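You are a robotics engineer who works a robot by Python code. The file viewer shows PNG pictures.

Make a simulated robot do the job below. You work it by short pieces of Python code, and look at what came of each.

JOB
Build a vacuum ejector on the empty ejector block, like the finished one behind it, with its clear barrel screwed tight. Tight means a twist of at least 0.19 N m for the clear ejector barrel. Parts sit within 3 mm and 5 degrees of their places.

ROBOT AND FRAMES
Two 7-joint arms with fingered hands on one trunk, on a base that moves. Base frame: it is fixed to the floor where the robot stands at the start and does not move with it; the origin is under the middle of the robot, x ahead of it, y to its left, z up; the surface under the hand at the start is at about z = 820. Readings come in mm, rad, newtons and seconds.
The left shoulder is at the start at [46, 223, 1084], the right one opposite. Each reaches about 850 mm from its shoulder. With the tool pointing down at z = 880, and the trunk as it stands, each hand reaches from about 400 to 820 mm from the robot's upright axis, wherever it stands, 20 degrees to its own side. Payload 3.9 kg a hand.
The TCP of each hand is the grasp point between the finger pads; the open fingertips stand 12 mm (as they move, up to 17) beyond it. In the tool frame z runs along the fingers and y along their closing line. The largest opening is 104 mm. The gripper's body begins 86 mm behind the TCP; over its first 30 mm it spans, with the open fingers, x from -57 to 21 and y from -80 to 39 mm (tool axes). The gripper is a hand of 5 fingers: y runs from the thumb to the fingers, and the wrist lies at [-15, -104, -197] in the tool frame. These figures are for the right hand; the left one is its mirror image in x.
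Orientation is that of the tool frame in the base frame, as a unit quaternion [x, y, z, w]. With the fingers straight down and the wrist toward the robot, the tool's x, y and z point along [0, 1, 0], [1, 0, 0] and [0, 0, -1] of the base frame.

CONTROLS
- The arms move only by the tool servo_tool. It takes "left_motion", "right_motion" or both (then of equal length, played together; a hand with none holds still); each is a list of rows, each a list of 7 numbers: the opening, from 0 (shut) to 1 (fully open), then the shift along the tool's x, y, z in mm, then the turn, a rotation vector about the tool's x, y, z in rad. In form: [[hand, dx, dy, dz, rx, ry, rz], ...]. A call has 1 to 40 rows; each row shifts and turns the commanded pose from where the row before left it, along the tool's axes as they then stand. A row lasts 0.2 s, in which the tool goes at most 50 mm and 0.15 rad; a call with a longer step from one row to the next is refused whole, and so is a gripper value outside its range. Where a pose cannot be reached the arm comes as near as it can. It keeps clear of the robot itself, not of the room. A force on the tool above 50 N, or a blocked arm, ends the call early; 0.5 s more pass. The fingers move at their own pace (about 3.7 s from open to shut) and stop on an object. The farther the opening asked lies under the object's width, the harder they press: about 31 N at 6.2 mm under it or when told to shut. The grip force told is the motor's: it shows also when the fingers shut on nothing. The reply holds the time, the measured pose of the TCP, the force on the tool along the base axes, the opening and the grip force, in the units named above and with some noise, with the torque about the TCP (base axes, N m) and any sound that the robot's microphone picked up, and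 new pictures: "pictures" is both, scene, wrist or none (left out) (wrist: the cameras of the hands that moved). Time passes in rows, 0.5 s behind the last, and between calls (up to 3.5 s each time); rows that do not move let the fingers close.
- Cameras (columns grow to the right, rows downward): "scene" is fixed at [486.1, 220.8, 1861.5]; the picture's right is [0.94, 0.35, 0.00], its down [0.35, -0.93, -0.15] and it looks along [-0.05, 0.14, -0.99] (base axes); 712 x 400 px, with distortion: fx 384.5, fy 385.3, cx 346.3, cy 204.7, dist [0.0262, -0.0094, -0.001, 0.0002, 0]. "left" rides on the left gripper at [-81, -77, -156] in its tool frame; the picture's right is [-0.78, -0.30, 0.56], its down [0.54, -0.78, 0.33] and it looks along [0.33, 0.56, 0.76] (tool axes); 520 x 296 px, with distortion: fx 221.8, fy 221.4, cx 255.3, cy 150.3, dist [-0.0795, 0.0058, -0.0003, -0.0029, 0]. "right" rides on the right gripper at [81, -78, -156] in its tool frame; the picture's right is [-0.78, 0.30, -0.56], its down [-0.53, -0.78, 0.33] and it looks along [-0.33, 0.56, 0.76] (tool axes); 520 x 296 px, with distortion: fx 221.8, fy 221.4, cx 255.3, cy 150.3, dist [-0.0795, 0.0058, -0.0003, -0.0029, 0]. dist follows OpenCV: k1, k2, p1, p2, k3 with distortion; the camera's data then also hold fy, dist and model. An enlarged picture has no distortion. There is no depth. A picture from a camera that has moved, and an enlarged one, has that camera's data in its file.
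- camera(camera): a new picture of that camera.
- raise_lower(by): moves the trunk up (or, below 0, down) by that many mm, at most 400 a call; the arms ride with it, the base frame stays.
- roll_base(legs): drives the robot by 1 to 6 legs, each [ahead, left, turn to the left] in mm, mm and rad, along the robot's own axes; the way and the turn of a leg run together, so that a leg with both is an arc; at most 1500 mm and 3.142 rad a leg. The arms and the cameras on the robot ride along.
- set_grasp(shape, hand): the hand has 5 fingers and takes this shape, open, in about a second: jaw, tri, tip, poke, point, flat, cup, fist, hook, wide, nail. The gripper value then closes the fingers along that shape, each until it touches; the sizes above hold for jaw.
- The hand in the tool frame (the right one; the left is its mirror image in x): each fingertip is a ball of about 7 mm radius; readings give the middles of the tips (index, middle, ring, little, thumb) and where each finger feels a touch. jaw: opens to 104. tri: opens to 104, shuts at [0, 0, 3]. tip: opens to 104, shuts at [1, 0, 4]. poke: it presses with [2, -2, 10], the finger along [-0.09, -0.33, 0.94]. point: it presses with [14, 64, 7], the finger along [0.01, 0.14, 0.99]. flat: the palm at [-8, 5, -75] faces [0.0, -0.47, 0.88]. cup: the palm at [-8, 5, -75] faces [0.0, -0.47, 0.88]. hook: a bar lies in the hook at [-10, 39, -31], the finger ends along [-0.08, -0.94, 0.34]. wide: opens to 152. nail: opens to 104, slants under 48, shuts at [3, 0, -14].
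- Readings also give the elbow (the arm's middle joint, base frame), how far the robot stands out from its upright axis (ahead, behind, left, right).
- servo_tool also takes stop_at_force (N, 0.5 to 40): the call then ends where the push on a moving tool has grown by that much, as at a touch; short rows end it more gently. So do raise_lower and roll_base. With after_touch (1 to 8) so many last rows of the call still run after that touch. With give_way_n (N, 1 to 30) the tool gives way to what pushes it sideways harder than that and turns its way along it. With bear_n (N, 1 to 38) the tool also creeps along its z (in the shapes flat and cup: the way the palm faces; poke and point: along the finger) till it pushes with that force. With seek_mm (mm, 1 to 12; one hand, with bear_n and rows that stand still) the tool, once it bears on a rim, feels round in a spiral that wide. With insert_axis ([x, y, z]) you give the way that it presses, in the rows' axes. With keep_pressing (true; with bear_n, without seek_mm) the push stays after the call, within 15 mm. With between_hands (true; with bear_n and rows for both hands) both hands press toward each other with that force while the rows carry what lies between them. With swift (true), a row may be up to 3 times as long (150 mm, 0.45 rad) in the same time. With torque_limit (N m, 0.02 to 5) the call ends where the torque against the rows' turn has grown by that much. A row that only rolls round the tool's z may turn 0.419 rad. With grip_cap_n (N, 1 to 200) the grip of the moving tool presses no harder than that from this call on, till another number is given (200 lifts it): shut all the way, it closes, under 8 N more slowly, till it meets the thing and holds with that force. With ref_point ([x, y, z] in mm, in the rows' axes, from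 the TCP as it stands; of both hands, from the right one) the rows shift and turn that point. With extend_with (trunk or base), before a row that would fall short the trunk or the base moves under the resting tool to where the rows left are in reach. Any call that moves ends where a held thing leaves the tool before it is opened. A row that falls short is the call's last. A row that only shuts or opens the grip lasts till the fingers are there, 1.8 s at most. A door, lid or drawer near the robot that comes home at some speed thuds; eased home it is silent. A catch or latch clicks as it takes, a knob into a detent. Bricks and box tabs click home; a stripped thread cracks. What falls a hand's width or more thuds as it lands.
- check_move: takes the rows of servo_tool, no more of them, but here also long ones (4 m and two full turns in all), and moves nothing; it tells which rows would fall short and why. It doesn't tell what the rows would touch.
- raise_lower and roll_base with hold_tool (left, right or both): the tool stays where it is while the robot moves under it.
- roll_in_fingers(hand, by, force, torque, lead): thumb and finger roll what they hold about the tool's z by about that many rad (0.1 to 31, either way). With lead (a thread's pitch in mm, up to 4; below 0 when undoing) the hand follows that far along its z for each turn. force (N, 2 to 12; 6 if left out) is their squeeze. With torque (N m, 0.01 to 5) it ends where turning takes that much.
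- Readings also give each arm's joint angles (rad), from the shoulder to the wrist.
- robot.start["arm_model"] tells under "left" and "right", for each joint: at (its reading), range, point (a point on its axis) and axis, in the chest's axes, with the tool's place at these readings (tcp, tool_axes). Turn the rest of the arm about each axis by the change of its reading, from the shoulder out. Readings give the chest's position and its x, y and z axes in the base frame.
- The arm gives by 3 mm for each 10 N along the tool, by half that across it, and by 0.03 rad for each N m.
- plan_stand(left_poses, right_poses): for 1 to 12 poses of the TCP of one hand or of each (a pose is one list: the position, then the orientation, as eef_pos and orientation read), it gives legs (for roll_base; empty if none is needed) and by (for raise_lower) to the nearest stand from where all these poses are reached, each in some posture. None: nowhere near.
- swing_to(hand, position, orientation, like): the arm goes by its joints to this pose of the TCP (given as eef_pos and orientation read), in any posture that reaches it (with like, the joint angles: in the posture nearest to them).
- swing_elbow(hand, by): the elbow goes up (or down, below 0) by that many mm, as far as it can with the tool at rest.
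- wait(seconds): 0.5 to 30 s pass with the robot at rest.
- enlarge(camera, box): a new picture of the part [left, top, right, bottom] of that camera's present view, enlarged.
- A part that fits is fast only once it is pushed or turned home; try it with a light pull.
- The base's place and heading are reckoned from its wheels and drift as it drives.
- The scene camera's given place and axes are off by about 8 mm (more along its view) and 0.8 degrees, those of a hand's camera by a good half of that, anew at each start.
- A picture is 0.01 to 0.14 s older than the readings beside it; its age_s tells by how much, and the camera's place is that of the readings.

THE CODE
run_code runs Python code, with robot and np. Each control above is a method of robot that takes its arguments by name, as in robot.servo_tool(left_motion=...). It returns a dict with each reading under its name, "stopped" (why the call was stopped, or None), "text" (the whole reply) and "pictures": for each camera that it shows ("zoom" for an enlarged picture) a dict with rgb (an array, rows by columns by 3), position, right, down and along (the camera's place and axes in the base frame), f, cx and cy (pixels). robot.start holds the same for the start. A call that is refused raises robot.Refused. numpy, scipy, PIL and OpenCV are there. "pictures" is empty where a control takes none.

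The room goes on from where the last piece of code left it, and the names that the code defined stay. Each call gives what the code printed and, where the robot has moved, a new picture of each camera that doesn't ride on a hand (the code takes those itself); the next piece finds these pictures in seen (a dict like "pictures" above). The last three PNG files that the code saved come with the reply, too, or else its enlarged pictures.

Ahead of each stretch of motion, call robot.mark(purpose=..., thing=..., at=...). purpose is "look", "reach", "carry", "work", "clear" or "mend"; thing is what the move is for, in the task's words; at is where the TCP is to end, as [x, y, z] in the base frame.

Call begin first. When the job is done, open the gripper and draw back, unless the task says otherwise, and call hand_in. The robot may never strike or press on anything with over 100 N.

Request:
begin()

```text
The code runs in /workdir/runs/start0.
clock: 0.0
left_eef_pos: [307.4, 459.5, 1095.6]
left_orientation: [0.707, 0.708, -0.001, 0.001]
left_force: [-0.3, 0.3, -0.1]
left_wrist_torque: [0.03, 0.0, 0.0]
left_width: 103.6
left_gripper_force: 0.1
left_shape: jaw
left_fingertips: [[-6.5, 57.6, 2.9], [10.6, 59.0, 4.4], [28.2, 59.6, 0.7], [42.1, 56.9, -18.9], [0.6, -59.5, 2.1]]
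left_joint angles: [0.052, 1.393, 1.079, 2.049, 1.611, -1.946, 0.342]
left_elbow: [50.3, 548.7, 1041.9]
right_eef_pos: [437.0, 2.7, 1096.6]
right_orientation: [0.706, 0.708, -0.002, -0.001]
right_force: [-0.4, -0.5, -0.4]
right_wrist_torque: [0.0, -0.01, 0.0]
right_width: 103.5
right_gripper_force: 0.2
right_shape: jaw
right_fingertips: [[5.9, 57.9, 3.6], [-10.7, 59.1, 4.1], [-27.8, 58.2, -0.3], [-42.2, 57.4, -19.0], [0.6, -58.5, 2.5]]
right_joint angles: [1.993, 0.281, -1.19, 1.85, -1.831, 1.918, -1.682]
right_elbow: [349.7, -296.4, 1182.5]
trunk travel left (down, up): [-205.0, 186.0]
robot x, y, heading: [2.3, -0.4, -0.002]
stands out: [513.0, 413.0, 614.0, 359.0]
chest position: [6.5, 2.4, 1088.9]
chest axes: [[0.9921, -0.0003, -0.1255], [0.0, 1.0, -0.002], [0.1255, 0.002, 0.9921]]
at 0 s; pictures: scene
```

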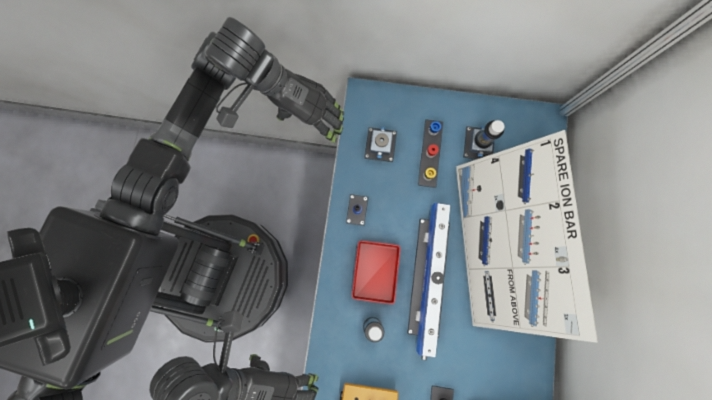

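```python
from PIL import Image
print(robot.start.keys())
p=robot.start['pictures']['scene']
print({k:v for k,v in p.items() if k!='rgb'})
r=robot.enlarge(camera='scene',box=[340,90,520,240])
z=r['pictures']['zoom']; print({k:v for k,v in z.items() if k!='rgb'}, z['rgb'].shape)
Image.fromarray(z['rgb']).save('a.png')
r=robot.enlarge(camera='scene',box=[320,230,520,400])
Image.fromarray(r['pictures']['zoom']['rgb']).save('b.png')
r=robot.enlarge(camera='scene',box=[440,120,620,350])
Image.fromarray(r['pictures']['zoom']['rgb']).save('c.png')
```

```text
dict_keys(['stopped', 'text', 'clock', 'left_eef_pos', 'left_orientation', 'left_force', 'left_wrist_torque', 'left_width', 'left_gripper_force', 'left_shape', 'left_fingertips', 'left_joint angles', 'left_elbow', 'right_eef_pos', 'right_orientation', 'right_force', 'right_wrist_torque', 'right_width', 'right_gripper_force', 'right_shape', 'right_fingertips', 'right_joint angles', 'right_elbow', 'trunk travel left (down, up)', 'robot x, y, heading', 'stands out', 'chest position', 'chest axes', 'pictures', 'arm_model'])
{'position': array([ 486.1,  220.8, 1861.5]), 'right': array([0.937 , 0.3493, 0.    ]), 'down': array([ 0.3456, -0.927 , -0.1459]), 'along': array([-0.051 ,  0.1367, -0.9893]), 'f': 384.5, 'cx': 346.3, 'cy': 204.7, 'fy': 385.3, 'dist': array([ 0.0262, -0.0094, -0.001 ,  0.0002,  0.    ]), 'model': 'radial', 'age_s': 0.102}
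{'position': array([ 486.1,  220.8, 1861.5]), 'right': array([0.937 , 0.3493, 0.    ]), 'down': array([ 0.3456, -0.927 , -0.1459]), 'along': array([-0.051 ,  0.1367, -0.9893]), 'f': 1024.1, 'cx': 134.1, 'cy': 303.8, 'age_s': 0.102} (398, 712, 3)
at 0 s; pictures: a.png, b.png, c.png
```

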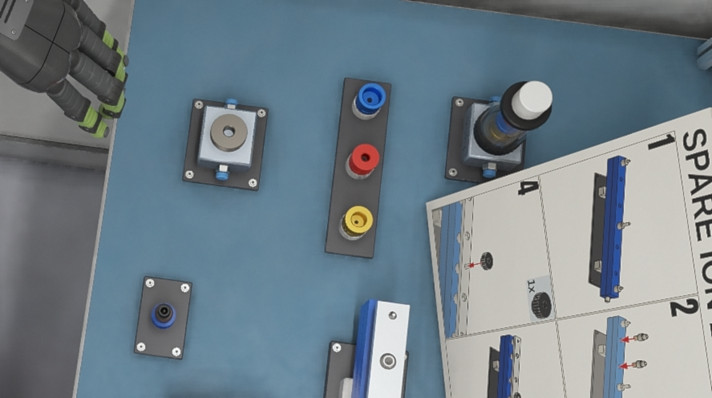

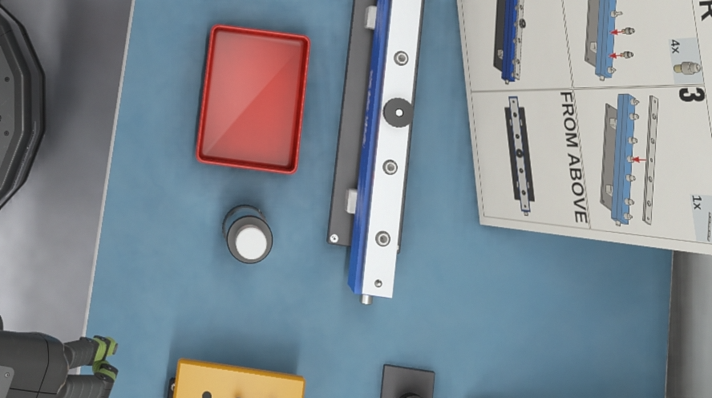

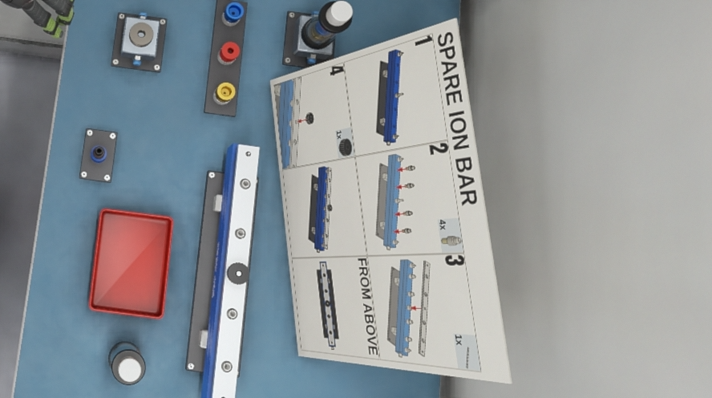

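```python
def zoom(cam,box,name):
    r=robot.enlarge(camera=cam,box=box)
    z=r['pictures']['zoom']
    Image.fromarray(z['rgb']).save(name)
    return z
z1=zoom('scene',[450,110,530,170],'a.png')
z2=zoom('scene',[355,110,455,190],'b.png')
z3=zoom('scene',[335,305,415,350],'c.png')
```

```text
at 0 s; pictures: a.png, b.png, c.png
```

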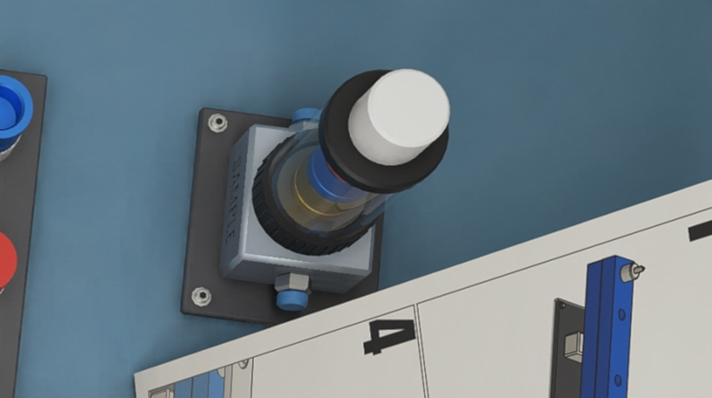

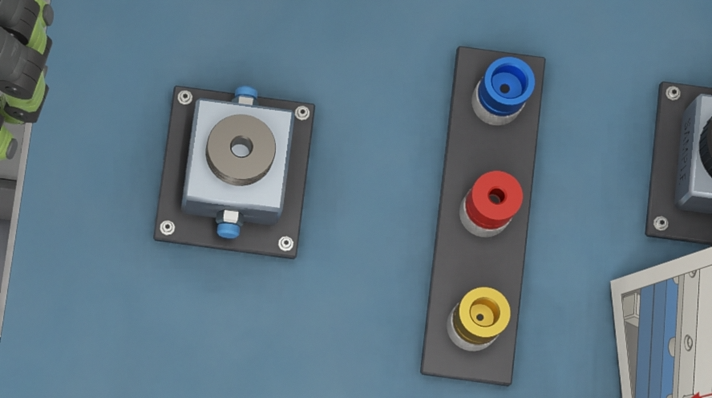

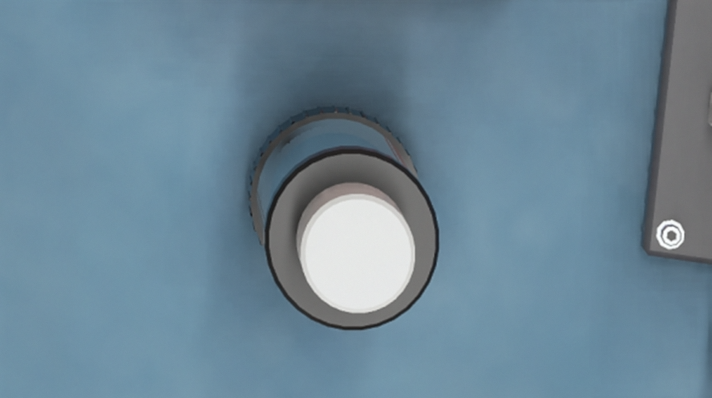

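```python
def cam(c,name,s=2):
    r=robot.camera(camera=c)
    p=r['pictures'][c]
    im=Image.fromarray(p['rgb']); im=im.resize((im.width*s,im.height*s),Image.LANCZOS); im.save(name)
    return p
pl=cam('left','a.png'); pr=cam('right','b.png')
print({k:v for k,v in pl.items() if k!='rgb'})
print({k:v for k,v in pr.items() if k!='rgb'})
print(robot.start['arm_model'])
```

```text
{'position': array([ 231.2,  378.4, 1252.5]), 'right': array([-0.2968, -0.7765, -0.5559]), 'down': array([-0.7766,  0.535 , -0.3328]), 'along': array([ 0.5558,  0.3329, -0.7617]), 'f': 221.8, 'cx': 255.3, 'cy': 150.3, 'fy': 221.4, 'dist': array([-0.0795,  0.0058, -0.0003, -0.0029,  0.    ]), 'model': 'radial', 'age_s': 0.035}
{'position': array([ 360.1,   85.1, 1251.3]), 'right': array([ 0.2956, -0.7759,  0.5573]), 'down': array([-0.778 , -0.5341, -0.331 ]), 'along': array([ 0.5545, -0.3357, -0.7615]), 'f': 221.8, 'cx': 255.3, 'cy': 150.3, 'fy': 221.4, 'dist': array([-0.0795,  0.0058, -0.0003, -0.0029,  0.    ]), 'model': 'radial', 'age_s': 0.035}
{'left': {'at': [0.05288, 1.3919, 1.07896, 2.04814, 1.61164, -1.94552, 0.34174], 'range': [[-1.15192, 2.96706], [-0.40143, 2.56563], [-2.56563, 2.56563], [0.03491, 2.51327], [-2.86234, 2.86234], [-2.00713, 2.00713], [-3.00197, 3.00197]], 'point': [[39.2, 151.3, 0.9], [39.2, 220.8, 1.0], [40.1, 317.6, -16.3], [50.7, 546.4, -38.7], [90.9, 534.9, 50.8], [167.7, 470.2, 230.3], [206.0, 470.4, 190.8]], 'axis': [[0.0003, -1.0, -0.002], [0.9986, 0.0001, 0.0535], [-0.0093, -0.9844, 0.1757], [0.9051, -0.083, -0.4171], [-0.3733, 0.3145, -0.8728], [-0.2404, -0.9414, -0.2364], [-0.6972, -0.002, 0.7169]], 'slides': [False, False, False, False, False, False, False], 'tcp': [296.0, 455.8, 47.6], 'tool_axes': [[0.0002, 1.0, 0.003], [0.9921, -0.0005, 0.1253], [0.1253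, 0.0029, -0.9921]]}, 'right': {'at': [1.99386, 0.28152, -1.19101, 1.85022, -1.83155, 1.91777, -1.68267], 'range': [[-1.15192, 2.96706], [-0.40143, 2.56563], [-2.56563, 2.56563], [0.03491, 2.51327], [-2.86234, 2.86234], [-2.00713, 2.00713], [-3.00197, 3.00197]], 'point': [[39.3, -155.7, 0.2], [39.3, -225.3, 0.1], [125.4, -252.6, 38.9], [327.9, -298.6, 138.2], [329.5, -208.7, 179.2], [296.1, -16.8, 244.9], [334.5, -16.6, 205.5]], 'axis': [[0.0003, -1.0, -0.002], [0.4111, 0.0019, -0.9116], [0.8758, -0.2784, 0.3943], [-0.4756, -0.3578, 0.8036], [-0.1622, 0.9335, 0.3197], [-0.7128, 0.1133, -0.6922], [0.6969, 0.0025, -0.7172]], 'slides': [False, False, False, False, False, False, False], 'tcp': [424.4, -1.2, 62.3], 'tool_axes': [[-0.0005, 1.0, 0.0029], [0.9922, 0.0002, 0.1249], [0.1249, 0.003, -0.9922]]}}
at 0 s; pictures: a.png, b.png
```

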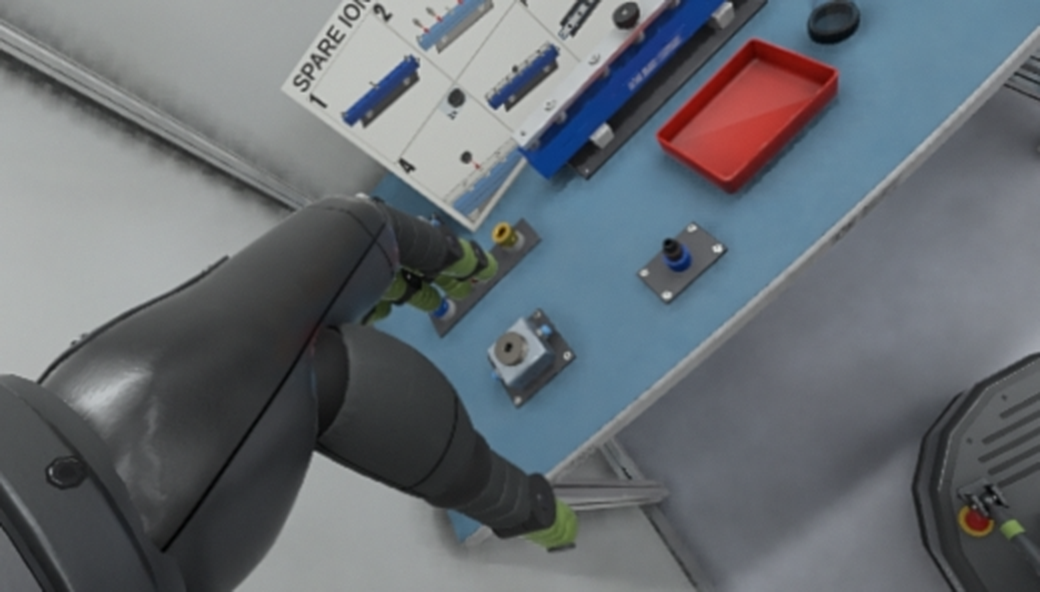

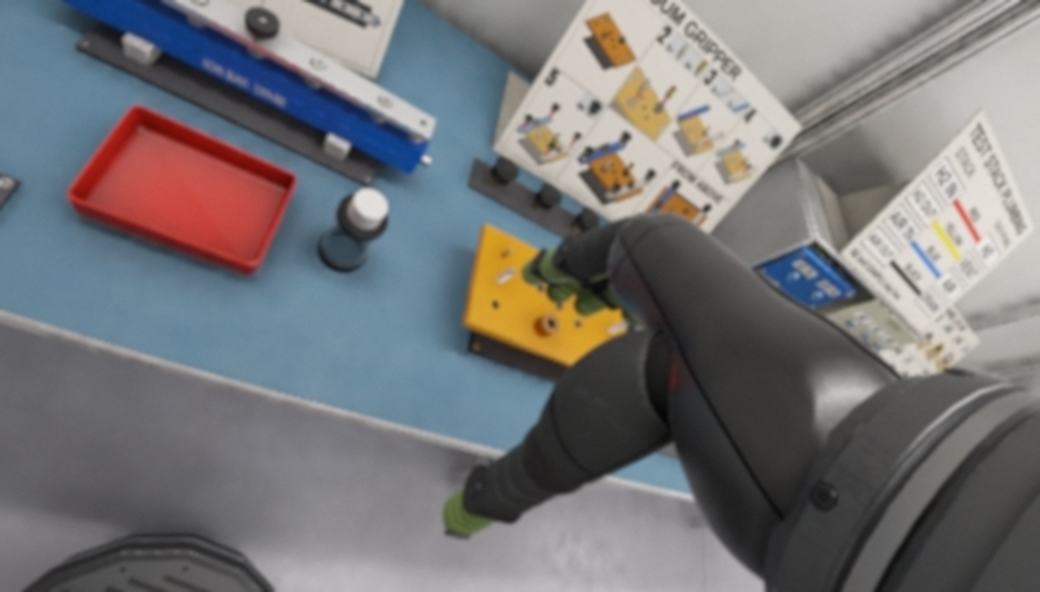

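```python
zb_r=zoom('right',[140,80,220,145],'a.png')
zn_l=zoom('left',[205,100,290,175],'b.png')
zs=zoom('scene',[468,115,512,158],'c.png')
```

```text
at 0 s; pictures: a.png, b.png, c.png
```

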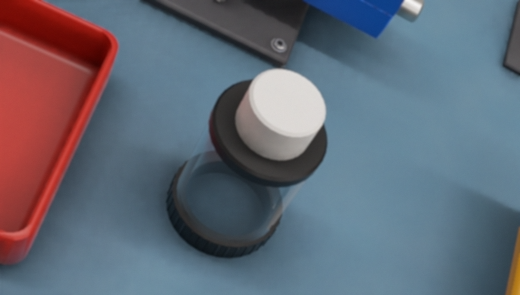

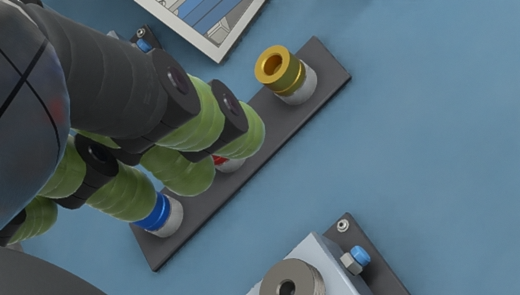

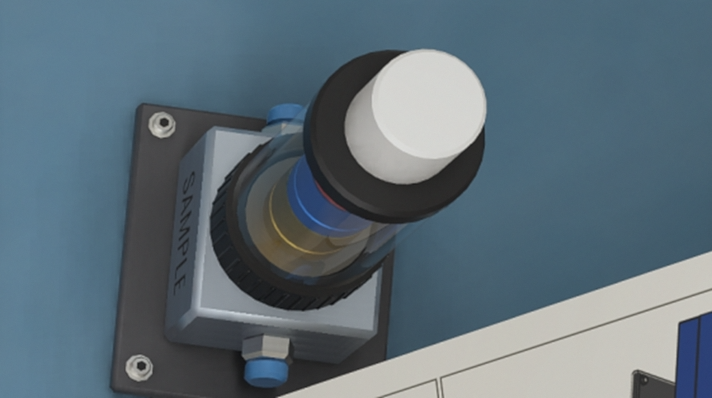

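```python
import cv2
from scipy.spatial.transform import Rotation as Rot
np.set_printoptions(precision=3,suppress=True)
def ray(p,u,v):
    if 'dist' in p and p.get('dist') is not None:
        K=np.array([[p['f'],0,p['cx']],[0,p.get('fy',p['f']),p['cy']],[0,0,1]])
        xy=cv2.undistortPoints(np.array([[[u,v]]],float),K,np.array(p['dist'],float))[0,0]
    else:
        xy=np.array([(u-p['cx'])/p['f'],(v-p['cy'])/p.get('fy',p['f'])])
    d=np.array(p['right'])*xy[0]+np.array(p['down'])*xy[1]+np.array(p['along'])
    return np.array(p['position'],float),d/np.linalg.norm(d)
def onz(p,u,v,z):
    o,d=ray(p,u,v); return o+d*(z-o[2])/d[2]
def tri(*rays):
    A=np.zeros((3,3));b=np.zeros(3)
    for o,d in rays:
        M=np.eye(3)-np.outer(d,d);A+=M;b+=M@o
    x=np.linalg.solve(A,b)
    return x,[float(np.linalg.norm(np.cross(x-o,d))) for o,d in rays]
def proj(p,X):
    X=np.atleast_2d(X)-np.array(p['position'])
    c=np.stack([X@p['right'],X@p['down'],X@p['along']],1)
    x=c[:,0]/c[:,2];y=c[:,1]/c[:,2]
    if 'dist' in p and p.get('dist') is not None:
        k1,k2,p1,p2,k3=p['dist'];r2=x*x+y*y;s=1+k1*r2+k2*r2*r2+k3*r2**3
        x,y=x*s+2*p1*x*y+p2*(r2+2*x*x),y*s+p1*(r2+2*y*y)+2*p2*x*y
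    return np.stack([x*p['f']+p['cx'],y*p.get('fy',p['f'])+p['cy']],1)
print('barrel top',tri(ray(z3,358,253),ray(zb_r,287,102)))
print('yellow top',tri(ray(z2,484,312),ray(zn_l,273,64)))
print('plate corner',tri(ray(z2,421,372),ray(zn_l,351,77)))
print('plate corner',tri(ray(z2,511,382),ray(zn_l,314,36)))
print('screw',tri(ray(z2,286,243),ray(zn_l,342,225)))
for n,(u,v) in dict(blk=(241,147),blue=(509,81),red=(497,195),yel=(484,312)).items():
    print(n,onz(z2,u,v,865))
print(z2['f'],z3['f'],zb_r['f'],zn_l['f'],zs['f'])
zp=zoom('left',[305,105,375,155],'a.png')
zbl=zoom('left',[230,150,300,205],'b.png')
zn=zoom('scene',[405,115,455,185],'c.png')
```

```text
barrel top (array([607.402,  92.001, 915.758]), [4.940744587884454, 4.940744587884502])
yellow top (array([614.944, 523.234, 858.321]), [4.8423965052984395, 4.8423965052984315])
plate corner (array([598.239, 489.963, 821.435]), [4.957976373479816, 4.957976373479813])
plate corner (array([646.234, 500.943, 823.61 ]), [4.49340294909376, 4.493402949093957])
screw (array([503.13 , 532.728, 826.23 ]), [6.028849297344619, 6.028849297344537])
blk [462.757 556.719 865.   ]
blue [586.195 642.251 865.   ]
red [600.4   579.549 865.   ]
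yel [614.375 516.226 865.   ]
1918.6 3419.0 977.9 867.2 3576.3
at 0 s; pictures: a.png, b.png, c.png
```

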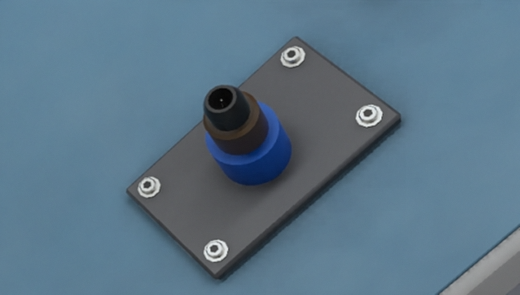

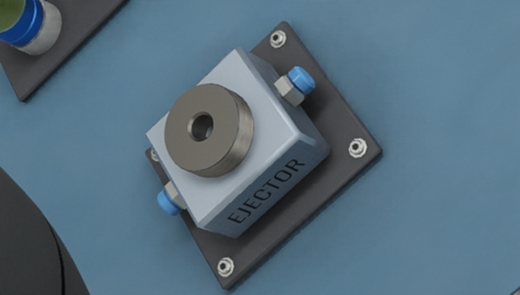

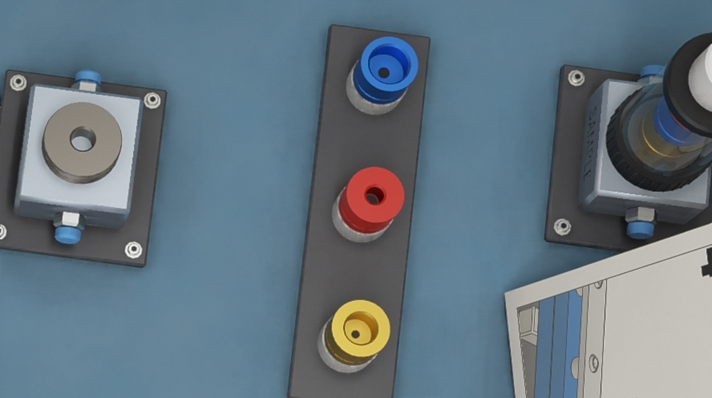

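```python
ps=robot.start['pictures']['scene']
print('poster bottom-left',tri(ray(z2,611,281),ray(zn_l,219,62)))
print('poster top-left',tri(ray(ps,565,130),ray(pl,281/2,90/2)))
print('boss top',tri(ray(z2,241,147),ray(zbl,201,127)))
print('table corners',onz(ps,350,77,820),onz(ps,565,103,820),onz(ps,305,372,820))
print('wall floor',onz(ps,0,100,0),onz(ps,335,145,0))
print('sample top',onz(zs,429,103,962), 'sample screws',onz(zs,162,124,826),onz(zs,139,367,826))
print('blk screws',[onz(z2,u,v,826) for u,v in [(185,97),(302,112),(167,227),(286,243)]])
def Rdown(yaw,):
    R0=np.array([[0,1,0],[1,0,0],[0,0,-1]],float).T
    return Rot.from_euler('z',yaw).as_matrix()@R0
def quat(R): return Rot.from_matrix(R).as_quat().tolist()
for yaw in (0,12,25,40,55):
    R=Rdown(np.radians(yaw))
    poses=[[614,520,850]+quat(R),[600,583,850]+quat(R),[586,645,850]+quat(R),[586,645,960]+quat(R),[463,560,890]+quat(R),[463,560,1050]+quat(R)]
    r=robot.plan_stand(left_poses=poses); print(yaw,r['text'])
```

```text
poster bottom-left (array([678.678, 573.035, 828.902]), [4.805101692568506, 4.805101692568515])
poster top-left (array([ 814.31 ,  632.889, 1092.787]), [2.8723896213410125, 2.8723896213411333])
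boss top (array([461.275, 562.293, 867.891]), [6.384649220073163, 6.38464922007332])
table corners [313.296 714.515 820.   ] [909.464 850.961 820.   ] [484.373 -77.87  820.   ]
wall floor [-1421.955   366.        0.   ] [231.911 740.549   0.   ]
sample top [717.151 653.514 962.   ] sample screws [678.624 684.514 826.   ] [695.283 610.173 826.   ]
blk screws [array([422.57 , 586.294, 826.   ]), array([487.056, 600.987, 826.   ]), array([438.818, 512.079, 826.   ]), array([503.86 , 526.559, 826.   ])]
0 legs: [[150.0, 75.0, 0.0]]
by: 0.0
12 legs: [[75.0, 75.0, 0.0]]
by: 0.0
25 legs: [[75.0, 75.0, 0.0]]
by: 0.0
40 legs: [[75.0, 75.0, 0.0]]
by: 0.0
55 legs: [[75.0, 75.0, 0.0]]
by: 0.0
at 0 s; pictures: scene
```

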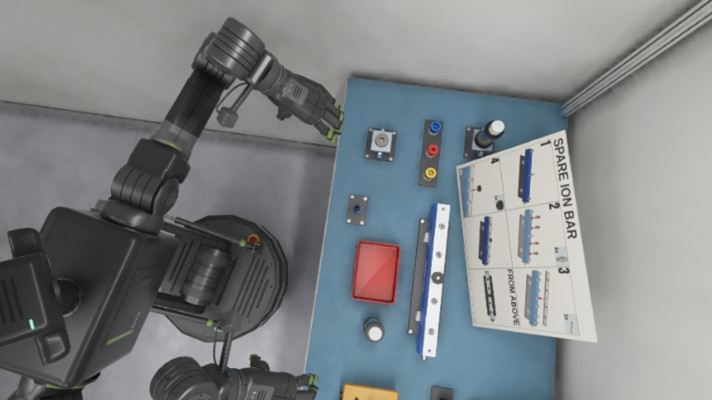

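```python
S=robot.start
def pose(r,h='left'):
    return np.array(r[h+'_eef_pos'],float),Rot.from_quat(r[h+'_orientation']).as_matrix()
def rows_from(p0,R0,path):
    rows=[];p,R=np.array(p0,float),R0
    for (q,Q,g) in path:
        q=np.array(q,float)
        rows.append([float(g)]+(R.T@(q-p)).tolist()+Rot.from_matrix(R.T@Q).as_rotvec().tolist());p,R=q,Q
    return rows
p0,R0=pose(S)
for yaw in (13,30,45):
  for n,t in dict(yel=[614,520,850],red=[600,583,850],blue=[586,645,850],blk=[463,560,890],bar=[607,92,905]).items():
    R=Rdown(np.radians(yaw))
    r=robot.check_move(left_motion=rows_from(p0,R0,[(np.add(t,[0,0,100]),R,.5),(t,R,.5)]))
    print(yaw,n,r['text'])
```

```text
13 yel every row is in reach
left fingertips at the last pose, as now bent (base frame): [[671.0, 527.0, 849.0], [668.0, 544.0, 848.0], [666.0, 560.0, 852.0], [659.0, 574.0, 871.0], [556.0, 506.0, 850.0]]
13 red every row is in reach
left fingertips at the last pose, as now bent (base frame): [[657.0, 590.0, 849.0], [654.0, 607.0, 848.0], [652.0, 623.0, 852.0], [645.0, 637.0, 871.0], [542.0, 569.0, 850.0]]
13 blue every row is in reach
left fingertips at the last pose, as now bent (base frame): [[643.0, 652.0, 849.0], [641.0, 669.0, 848.0], [638.0, 685.0, 852.0], [632.0, 699.0, 871.0], [528.0, 632.0, 850.0]]
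13 blk every row is in reach
left fingertips at the last pose, as now bent (base frame): [[520.0, 567.0, 889.0], [517.0, 584.0, 888.0], [515.0, 601.0, 892.0], [508.0, 614.0, 911.0], [405.0, 547.0, 890.0]]
13 bar left hand would fall short: row 1, 2 (row 1: joint 2 at its end (1 is at the shoulder); short by 54.0 mm and 0.017 rad; another posture of the arm reaches the last pose; with extend_with the robot looks for a place from which the rows are in reach)
left fingertips at the last pose, as now bent (base frame): [[663.0, 99.0, 902.0], [660.0, 115.0, 902.0], [658.0, 132.0, 906.0], [651.0, 146.0, 925.0], [548.0, 78.0, 903.0]]
30 yel every row is in reach
left fingertips at the last pose, as now bent (base frame): [[667.0, 543.0, 849.0], [659.0, 559.0, 848.0], [651.0, 574.0, 852.0], [641.0, 585.0, 871.0], [562.0, 490.0, 850.0]]
30 red every row is in reach
left fingertips at the last pose, as now bent (base frame): [[653.0, 606.0, 849.0], [645.0, 622.0, 848.0], [637.0, 637.0, 852.0], [627.0, 648.0, 871.0], [548.0, 553.0, 850.0]]
30 blue every row is in reach
left fingertips at the last pose, as now bent (base frame): [[639.0, 668.0, 849.0], [631.0, 684.0, 848.0], [624.0, 699.0, 852.0], [614.0, 710.0, 871.0], [534.0, 615.0, 850.0]]
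30 blk every row is in reach
left fingertips at the last pose, as now bent (base frame): [[516.0, 584.0, 889.0], [508.0, 599.0, 888.0], [500.0, 614.0, 892.0], [490.0, 625.0, 911.0], [411.0, 530.0, 890.0]]
30 bar left hand would fall short: row 1, 2 (row 1: joint 2 at its end (1 is at the shoulder); short by 79.0 mm and 0.087 rad; the last pose is in reach with the trunk moved by 50.0 mm; with extend_with the robot looks for a place from which the rows are in reach)
left fingertips at the last pose, as now bent (base frame): [[659.0, 115.0, 903.0], [651.0, 130.0, 902.0], [643.0, 146.0, 906.0], [633.0, 157.0, 925.0], [554.0, 62.0, 903.0]]
45 yel every row is in reach
left fingertips at the last pose, as now bent (base frame): [[659.0, 556.0, 849.0], [647.0, 569.0, 848.0], [636.0, 582.0, 852.0], [623.0, 590.0, 871.0], [571.0, 478.0, 850.0]]
45 red every row is in reach
left fingertips at the last pose, as now bent (base frame): [[645.0, 619.0, 849.0], [633.0, 632.0, 848.0], [622.0, 645.0, 852.0], [609.0, 653.0, 871.0], [558.0, 541.0, 850.0]]
45 blue every row is in reach
left fingertips at the last pose, as now bent (base frame): [[631.0, 681.0, 849.0], [620.0, 694.0, 848.0], [608.0, 707.0, 852.0], [596.0, 715.0, 871.0], [544.0, 603.0, 850.0]]
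45 blk every row is in reach
left fingertips at the last pose, as now bent (base frame): [[508.0, 597.0, 889.0], [496.0, 609.0, 888.0], [485.0, 622.0, 892.0], [472.0, 630.0, 911.0], [420.0, 518.0, 890.0]]
45 bar left hand would fall short: row 1, 2 (row 1: joint 2 at its end (1 is at the shoulder); short by 101.0 mm and 0.157 rad; the last pose is in reach with the trunk moved by 50.0 mm; with extend_with the robot looks for a place from which the rows are in reach)
left fingertips at the last pose, as now bent (base frame): [[651.0, 128.0, 903.0], [639.0, 141.0, 902.0], [628.0, 154.0, 906.0], [615.0, 162.0, 925.0], [564.0, 50.0, 903.0]]
at 0 s; pictures: scene
```

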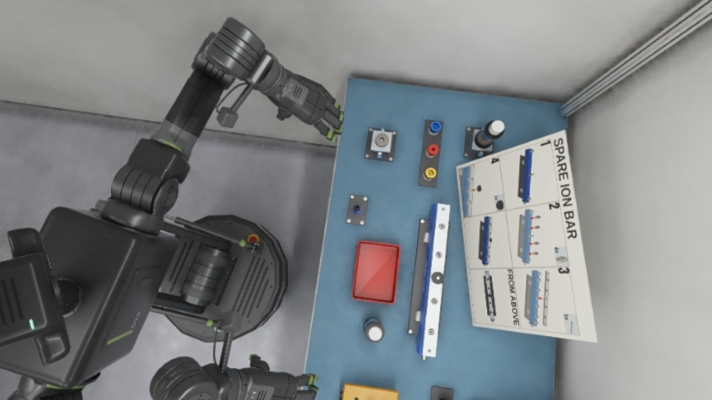

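```python
from scipy.spatial.transform import Slerp
LOG=[]
def show(r,h='left'):
    LOG.append(r)
    keep=[l for l in r['text'].split('\n') if not l.startswith(('right_' if h=='left' else 'left_','chest axes','stands','trunk'))]
    print('\n'.join(keep))
def line(p0,R0,g0,p1,R1,g1,n,ease=True):
    sl=Slerp([0,1],Rot.from_matrix([R0,R1]));out=[]
    for i in range(1,n+1):
        t=i/n; s=t*t*(3-2*t) if ease else t
        out.append((np.array(p0)+(np.array(p1)-np.array(p0))*s,sl(s).as_matrix(),g0+(g1-g0)*t))
    return out
# start views kept for calibration
V0=dict(a=zn_l,b=zbl,c=zp)
robot.mark(purpose='reach',thing='yellow nozzle',at=[614,520,852])
r=robot.set_grasp(shape='tri',hand='left'); show(r)
p0,R0=pose(r)
RY=Rdown(np.radians(30))
path=line(p0,R0,1.0,[500,497,985],RY,0.55,10)
rows=rows_from(p0,R0,path)
print(robot.check_move(left_motion=rows)['text'])
r=robot.servo_tool(left_motion=rows); show(r)
CMD=[np.array([500,497,985.]),RY,0.55]
pl1=cam('left','a.png')
```

```text
clock: 0.9
left_eef_pos: [307.5, 459.4, 1095.3]
left_orientation: [0.707, 0.708, -0.001, 0.0]
left_force: [-0.5, -0.5, -0.2]
left_wrist_torque: [0.02, -0.01, -0.02]
left_width: 102.1
left_gripper_force: 0.2
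left_shape: tri
left_fingertips: [[-8.3, 57.1, 2.8], [9.4, 59.1, 4.7], [24.9, -8.1, -49.4], [36.4, -8.1, -54.7], [0.6, -59.5, 2.1]]
left_joint angles: [0.052, 1.391, 1.079, 2.049, 1.613, -1.946, 0.342]
left_elbow: [50.3, 548.7, 1041.9]
robot x, y, heading: [2.3, -0.4, -0.002]
chest position: [6.4, 2.4, 1088.9]
every row is in reach
left fingertips at the last pose, as now bent (base frame): [[554.0, 518.0, 984.0], [546.0, 534.0, 983.0], [480.0, 514.0, 1037.0], [473.0, 523.0, 1042.0], [448.0, 467.0, 985.0]]
clock: 4.2
left_eef_pos: [498.5, 497.5, 988.1]
left_orientation: [0.501, 0.866, -0.002, 0.0]
left_force: [0.3, 0.1, 1.0]
left_wrist_torque: [-0.02, -0.01, 0.0]
left_width: 56.4
left_gripper_force: 0.0
left_shape: tri
left_fingertips: [[-8.5, 35.5, 3.2], [8.0, 35.8, 4.3], [25.2, -7.1, -55.3], [36.1, -7.9, -62.1], [-0.1, -36.0, 2.9]]
left_joint angles: [-0.403, 1.834, 0.658, 1.749, 1.312, -1.227, 0.929]
left_elbow: [108.7, 537.5, 1160.2]
left joints allow a turn about the tool's z of: [2.269, -2.269]
robot x, y, heading: [2.3, -0.4, -0.002]
chest position: [7.0, 3.9, 1088.6]
at 4 s; pictures: scene, a.png
```

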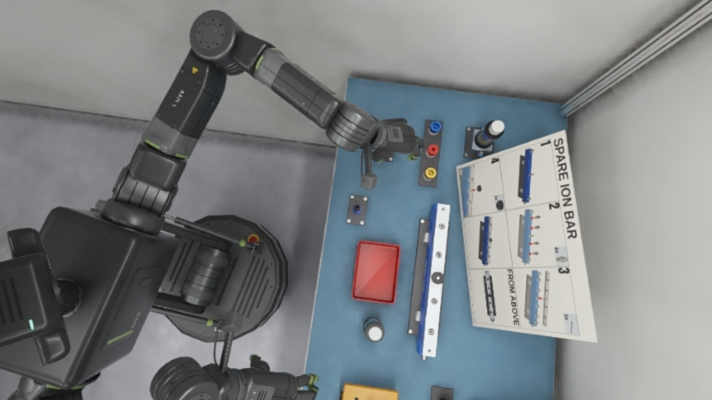

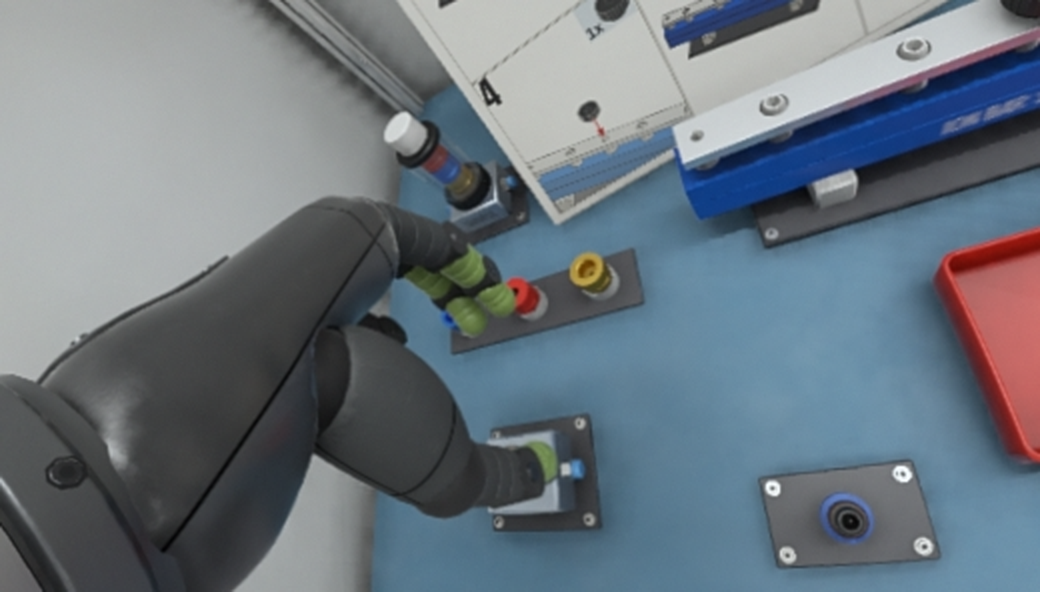

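```python
v1s=zoom('left',[185,50,275,128],'a.png')
v1n=zoom('left',[240,118,330,168],'b.png')
v1b=zoom('left',[225,200,325,272],'c.png')
for v in (pl1,v1s,v1n,v1b): print({k:x for k,x in v.items() if k!='rgb'})
```

```text
{'position': array([ 473.9,  387.4, 1143.8]), 'right': array([ 0.129, -0.823, -0.553]), 'down': array([-0.941,  0.074, -0.331]), 'along': array([ 0.314,  0.563, -0.765]), 'f': 221.8, 'cx': 255.3, 'cy': 150.3, 'fy': 221.4, 'dist': array([-0.08 ,  0.006, -0.   , -0.003,  0.   ]), 'model': 'radial', 'age_s': 0.029}
{'position': array([ 473.9,  387.4, 1143.8]), 'right': array([ 0.129, -0.823, -0.553]), 'down': array([-0.941,  0.074, -0.331]), 'along': array([ 0.314,  0.563, -0.765]), 'f': 814.9, 'cx': 354.5, 'cy': 377.4, 'age_s': 0.029}
{'position': array([ 473.9,  387.4, 1143.8]), 'right': array([ 0.129, -0.823, -0.553]), 'down': array([-0.941,  0.074, -0.331]), 'along': array([ 0.314,  0.563, -0.765]), 'f': 1266.1, 'cx': 87.5, 'cy': 189.9, 'age_s': 0.029}
{'position': array([ 473.9,  387.4, 1143.8]), 'right': array([ 0.129, -0.823, -0.553]), 'down': array([-0.941,  0.074, -0.331]), 'along': array([ 0.314,  0.563, -0.765]), 'f': 856.6, 'cx': 179.5, 'cy': -193.1, 'age_s': 0.029}
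at 4 s; pictures: a.png, b.png, c.png
```

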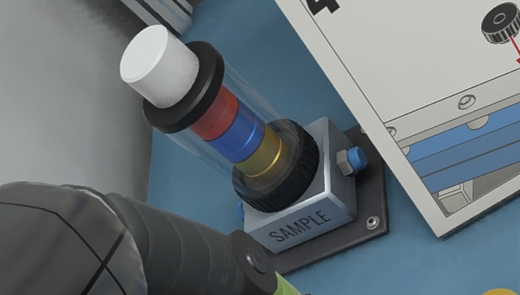

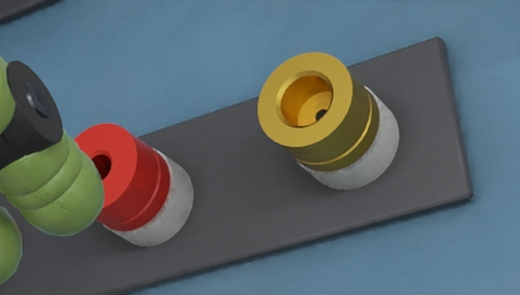

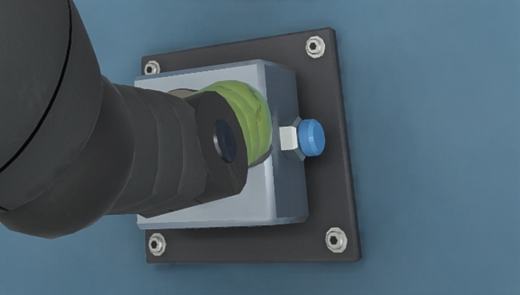

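```python
v1p=zoom('left',[370,222,480,292],'a.png')
sp=zoom('scene',[335,190,380,230],'b.png')
v1i=zoom('left',[325,10,480,130],'c.png')
```

```text
at 4 s; pictures: a.png, b.png, c.png
```

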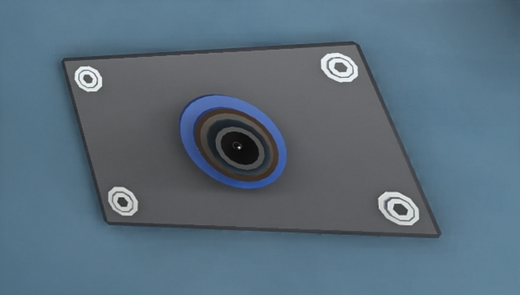

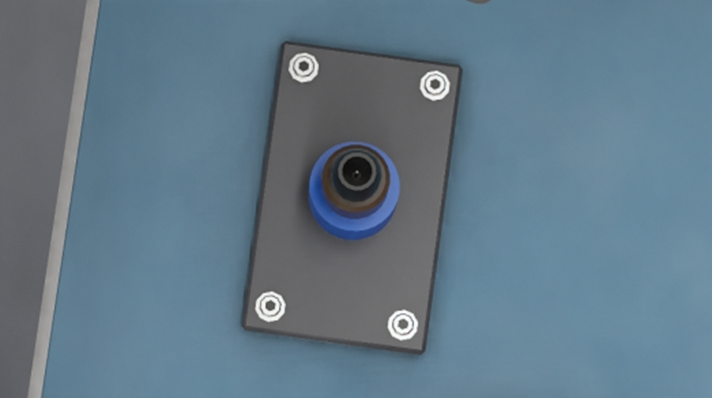

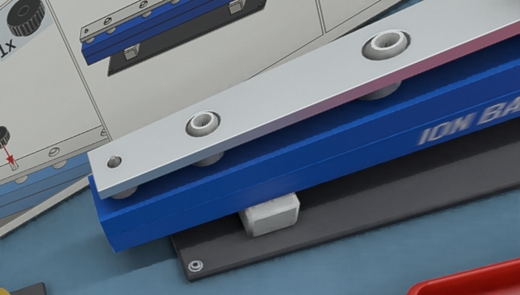

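```python
si=zoom('scene',[400,195,470,265],'a.png')
si2=zoom('scene',[350,290,460,362],'b.png')
ri=zoom('right',[25,0,230,140],'c.png')
```

```text
at 4 s; pictures: a.png, b.png, c.png
```

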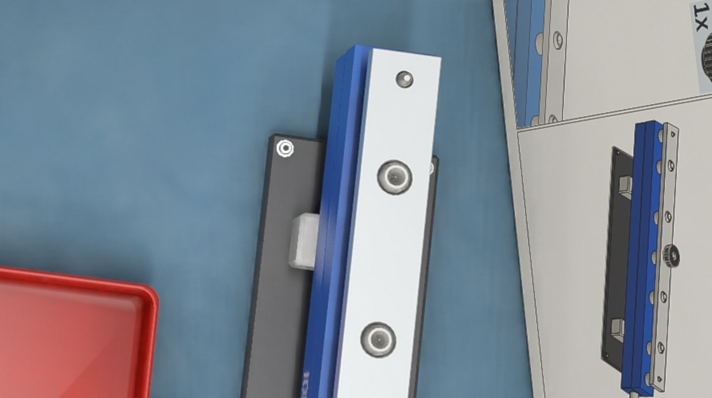

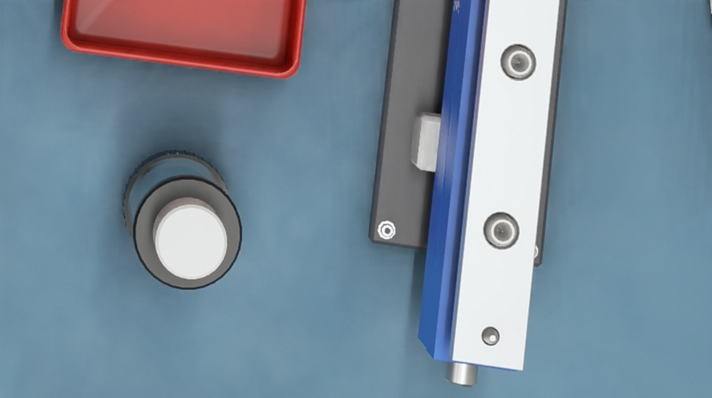

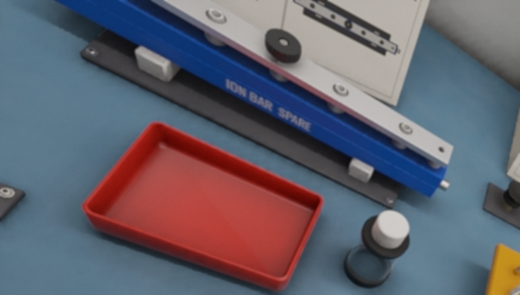

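```python
from scipy.optimize import least_squares
OBS=[]  # (point, cam, station, pic, u, v, sigma_px)
def add(camn,st,pic,s=1.0,**pts):
    for k,(u,v) in pts.items(): OBS.append((k,camn,st,pic,u,v,s))
add('scene','S',z2,A=(185,96.5),B=(302,112),C=(167,227),D=(286,242.5),boss=(241,146.5),yel=(484,312),red=(497.5,195),blue=(509,81))
add('scene','S',sp,P1=(303,66),P2=(435,84),P3=(270,305),P4=(403,324))
add('scene','S',si,I1=(285,147),K1=(372,48),K2=(441,57))
add('scene','S',z3,I2=(671,235),bar=(358,253))
add('scene','S',zs,SC=(139,366),stop=(429,103))
add('left','L0',zbl,D=(278,37),C=(358,146),A=(225,266),boss=(201,127))
add('left','L0',zp,P2=(149,185),P1=(216,248),P4=(293,54),P3=(370,113))
add('left','L0',zn_l,yel=(273,64))
add('left','L1',v1b,B=(151,67),D=(315,45),C=(335,239),A=(155,243))
add('left','L1',v1p,P2=(88,78),P1=(122,202),P4=(341,67),P3=(401,209))
add('left','L1',v1i,I1=(195,265),K1=(101,192),K2=(88,152))
add('left','L1',v1s,SC=(373,221),stop=(143,54))
add('left','L1',v1n,yel=(305,100))
add('right','R0',ri,I1=(92,51))
add('right','R0',zb_r,I2=(279,44),bar=(287,102))
def corr(pic,e,e2=None):
    Rc=np.stack([pic['right'],pic['down'],pic['along']],1)
    U,_,Vt=np.linalg.svd(Rc);Rc=U@Vt
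    e=np.array(e)+(0 if e2 is None else np.array(e2))
    q=dict(pic);q['position']=np.array(pic['position'])+Rc@e[:3]
    Rn=Rc@Rot.from_rotvec(e[3:]).as_matrix()
    q['right'],q['down'],q['along']=Rn.T
    return q
def BA(extra=None,verbose=True):
    global CE,SE,PT
    cams=['scene','left','right'];sts=sorted({o[2] for o in OBS});pts=sorted({o[0] for o in OBS})
    x0=[]
    for k in pts:
        oo=[o for o in OBS if o[0]==k]
        x0+=list(tri(*[ray(o[3],o[4],o[5]) for o in oo])[0] if len({o[2] for o in oo})>1 else onz(oo[0][3],oo[0][4],oo[0][5],860))
    x0=np.r_[np.zeros(18+6*len(sts)),x0]
    def un(x):
        return {c:x[6*i:6*i+6] for i,c in enumerate(cams)},{s:x[18+6*i:24+6*i] for i,s in enumerate(sts)},{k:x[18+6*len(sts)+3*i:21+6*len(sts)+3*i] for i,k in enumerate(pts)}
    def f(x):
        ce,se,pt=un(x);res=[];cache={}
        for k,c,s,pic,u,v,sg in OBS:
            if id(pic) not in cache: cache[id(pic)]=corr(pic,ce[c],se[s])
            res+=list((proj(cache[id(pic)],pt[k])[0]-[u,v])/sg)
        res+=list(ce['scene']/[6,6,10,.009,.009,.009])
        for c in ('left','right'): res+=list(ce[c]/[3,3,4,.005,.005,.005])
        for s in sts: res+=list(se[s]/[.3,.3,.3,.001,.001,.001])
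        res+=[(pt[k][2]-pt['D'][2])/.1 for k in ('A','B','C','SC')]
        res+=[(pt[k][2]-pt['P1'][2])/.1 for k in ('P2','P3','P4')]
        res+=[(pt[k][2]-pt['yel'][2])/1 for k in ('red','blue')]
        res+=[(pt['K1'][2]-pt['K2'][2])/.2,(pt['I1'][2]-pt['I2'][2])/.1]
        if extra: res+=extra(ce,se,pt)
        return np.array(res)
    s=least_squares(f,x0,x_scale='jac',loss='soft_l1',f_scale=1.5)
    CE,SE,PT=un(s.x);sd=un(np.sqrt(np.diag(np.linalg.inv(s.jac.T@s.jac))))
    if verbose:
        rr=f(s.x);print('rms',np.sqrt(np.mean(rr[:2*len(OBS)]**2)))
        for i,o in enumerate(OBS):
            if np.abs(rr[2*i:2*i+2]).max()>2: print('  big',o[0],o[2],rr[2*i:2*i+2])
        for c in cams: print(c,CE[c][:3],CE[c][3:]*1e3,'sd',sd[0][c][:3])
        for k in sts: print(k,SE[k][:3],SE[k][3:]*1e3)
        for k in pts: print(k,PT[k].round(1),sd[2][k].round(1))
BA()
```

```text
rms 0.38216288281856403
scene [-3.084 -2.022  3.604] [10.347  0.19   4.727] sd [4.668 4.204 4.505]
left [0.953 1.652 5.017] [-3.538  2.276 -7.047] sd [2.493 1.977 3.021]
right [ 2.533  1.236 -8.197] [ 1.432 -5.741  0.182] sd [2.91  2.526 4.046]
L0 [-0.022  0.049  0.066] [-0.252 -0.061  0.054]
L1 [ 0.031 -0.033 -0.044] [ 0.121  0.149 -0.264]
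R0 [ 0.022  0.012 -0.027] [ 0.056 -0.184  0.007]
S [-0.007 -0.005  0.003] [0.102 0.002 0.055]
A [416.2 597.5 829.2] [1.5 1.6 4.1]
B [481.4 611.3 829.2] [1.6 1.6 4.1]
C [432.4 522.7 829.2] [1.6 1.6 4. ]
D [497.2 536.7 829.2] [1.7 1.6 4. ]
I1 [632.8 403.6 831.2] [2.5 2.  4.3]
I2 [693.8 122.4 831.2] [3.4 2.9 4.3]
K1 [642.2 442.5 915.4] [2.2 1.9 3.8]
K2 [671.7 449.4 915.4] [2.3 1.9 3.8]
P1 [433.1 400.8 829.7] [1.9 1.9 3.9]
P2 [468.5 408.5 829.7] [1.9 1.9 3.9]
P3 [447.2 336.1 829.7] [2.1 2.1 3.9]
P4 [482.5 343.8 829.7] [2.1 2.  3.9]
SC [688.3 619.3 829.2] [2.2 1.9 4.1]
bar [598.9  98.9 924.2] [3.  2.8 4.1]
blue [581.  655.6 858.6] [1.9 1.9 4.3]
boss [456.4 567.4 868.2] [1.7 1.6 4.1]
red [595.2 592.2 858.6] [2.  1.9 4.3]
stop [712.8 664.5 957.8] [2.2 2.  3.9]
yel [608.3 528.3 858.6] [2.1 1.8 4.1]
at 4 s; pictures: none, as the robot has not moved
```

```python
def go(path,h='left',quiet=False,**kw):
    global CMD
    rows=rows_from(CMD[0],CMD[1],path)
    r=robot.servo_tool(**{h+'_motion':rows},**kw)
    CMD=[np.array(path[-1][0],float),path[-1][1],path[-1][2]]
    if not quiet: show(r,h)
    if r['stopped']: print('STOPPED',r['stopped'])
    return r
def bez(P,R1,g1,n):
    P=[CMD[0]]+[np.array(p,float) for p in P]
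    sl=Slerp([0,1],Rot.from_matrix([CMD[1],R1]));out=[]
    for i in range(1,n+1):
        t=i/n;s=t*t*(3-2*t);Q=list(P)
        while len(Q)>1: Q=[a+(b-a)*s for a,b in zip(Q,Q[1:])]
        out.append((Q[0],sl(s).as_matrix(),CMD[2]+(g1-CMD[2])*t))
    return out
r=go(bez([[608,528,950],[608,528,888]],RY,0.45,9))
pl2=cam('left','a.png')
print(proj(corr(pl2,CE['left']),np.array([PT[k] for k in ('yel','red','blue','boss','SC','D','B')])))
```

```text
clock: 6.4
left_eef_pos: [607.9, 527.3, 890.0]
left_orientation: [0.5, 0.866, -0.002, 0.001]
left_force: [-0.4, 0.2, 1.7]
left_wrist_torque: [0.01, -0.02, 0.0]
left_width: 46.0
left_gripper_force: 0.0
left_shape: tri
left_fingertips: [[-10.1, 30.0, 5.0], [9.3, 29.8, 3.3], [24.7, -7.4, -55.5], [36.2, -7.8, -60.9], [0.7, -30.6, 3.2]]
left_joint angles: [-0.895, 2.149, 0.668, 1.265, 1.494, -0.782, 0.869]
left_elbow: [214.1, 491.3, 1173.3]
left joints allow a turn about the tool's z of: [1.047, -1.222]
robot x, y, heading: [2.3, -0.4, -0.002]
chest position: [7.3, 1.9, 1088.5]
[[271.504 195.981]
 [219.212 204.964]
 [179.787 212.341]
 [204.68  364.194]
 [231.758 138.557]
 [264.525 316.034]
 [206.326 308.159]]
at 6 s; pictures: scene, a.png
```

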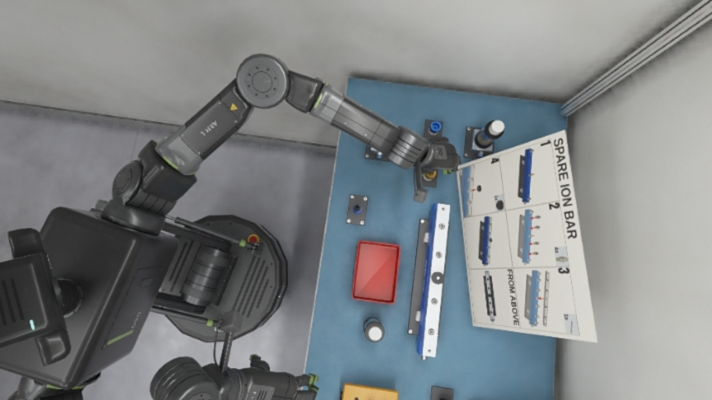

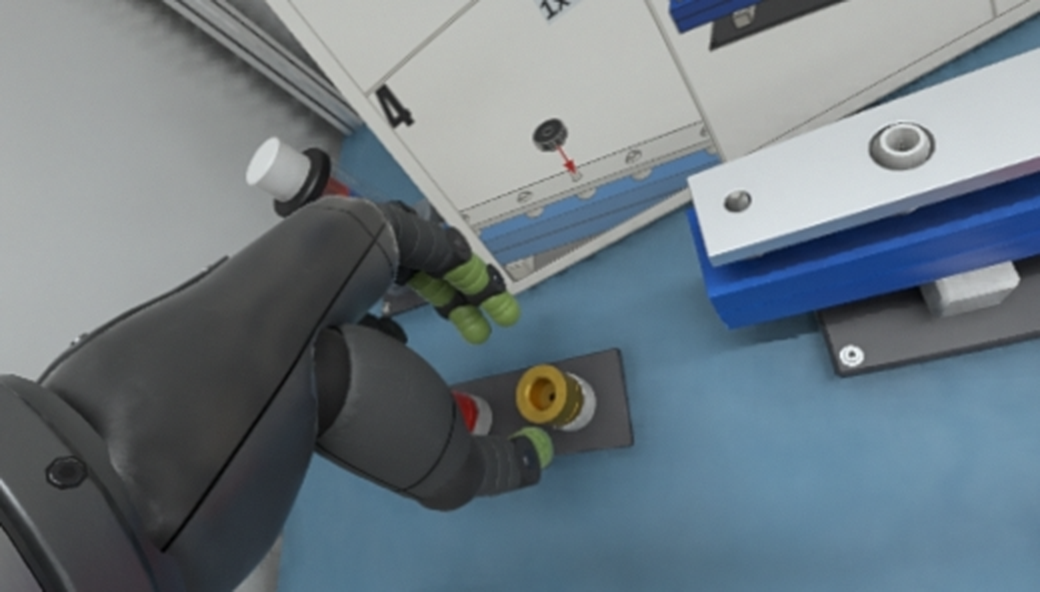

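```python
def zoom2(camn,box,name,s=2):
    z=robot.enlarge(camera=camn,box=box)['pictures']['zoom']
    im=Image.fromarray(z['rgb']); im.resize((im.width*s,im.height*s),Image.BICUBIC).save(name); return z
v2n=zoom2('left',[215,140,330,240],'a.png')
v2i=zoom2('left',[335,75,445,195],'b.png')
v2s=zoom2('left',[105,55,195,115],'c.png')
for v in (pl2,v2n,v2i,v2s): print({k:x for k,x in v.items() if k!='rgb'})
```

```text
{'position': array([ 581.8,  419.1, 1046.1]), 'right': array([ 0.132, -0.824, -0.552]), 'down': array([-0.94 ,  0.072, -0.333]), 'along': array([ 0.314,  0.563, -0.764]), 'f': 221.8, 'cx': 255.3, 'cy': 150.3, 'fy': 221.4, 'dist': array([-0.08 ,  0.006, -0.   , -0.003,  0.   ]), 'model': 'radial', 'age_s': 0.021}
{'position': array([ 581.8,  419.1, 1046.1]), 'right': array([ 0.132, -0.824, -0.552]), 'down': array([-0.94 ,  0.072, -0.333]), 'along': array([ 0.314,  0.563, -0.764]), 'f': 638.8, 'cx': 208.1, 'cy': 29.9, 'age_s': 0.021}
{'position': array([ 581.8,  419.1, 1046.1]), 'right': array([ 0.132, -0.824, -0.552]), 'down': array([-0.94 ,  0.072, -0.333]), 'along': array([ 0.314,  0.563, -0.764]), 'f': 503.3, 'cx': -66.3, 'cy': 185.5, 'age_s': 0.021}
{'position': array([ 581.8,  419.1, 1046.1]), 'right': array([ 0.132, -0.824, -0.552]), 'down': array([-0.94 ,  0.072, -0.333]), 'along': array([ 0.314,  0.563, -0.764]), 'f': 1010.5, 'cx': 756.9, 'cy': 457.1, 'age_s': 0.021}
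at 6 s; pictures: a.png, b.png, c.png
```

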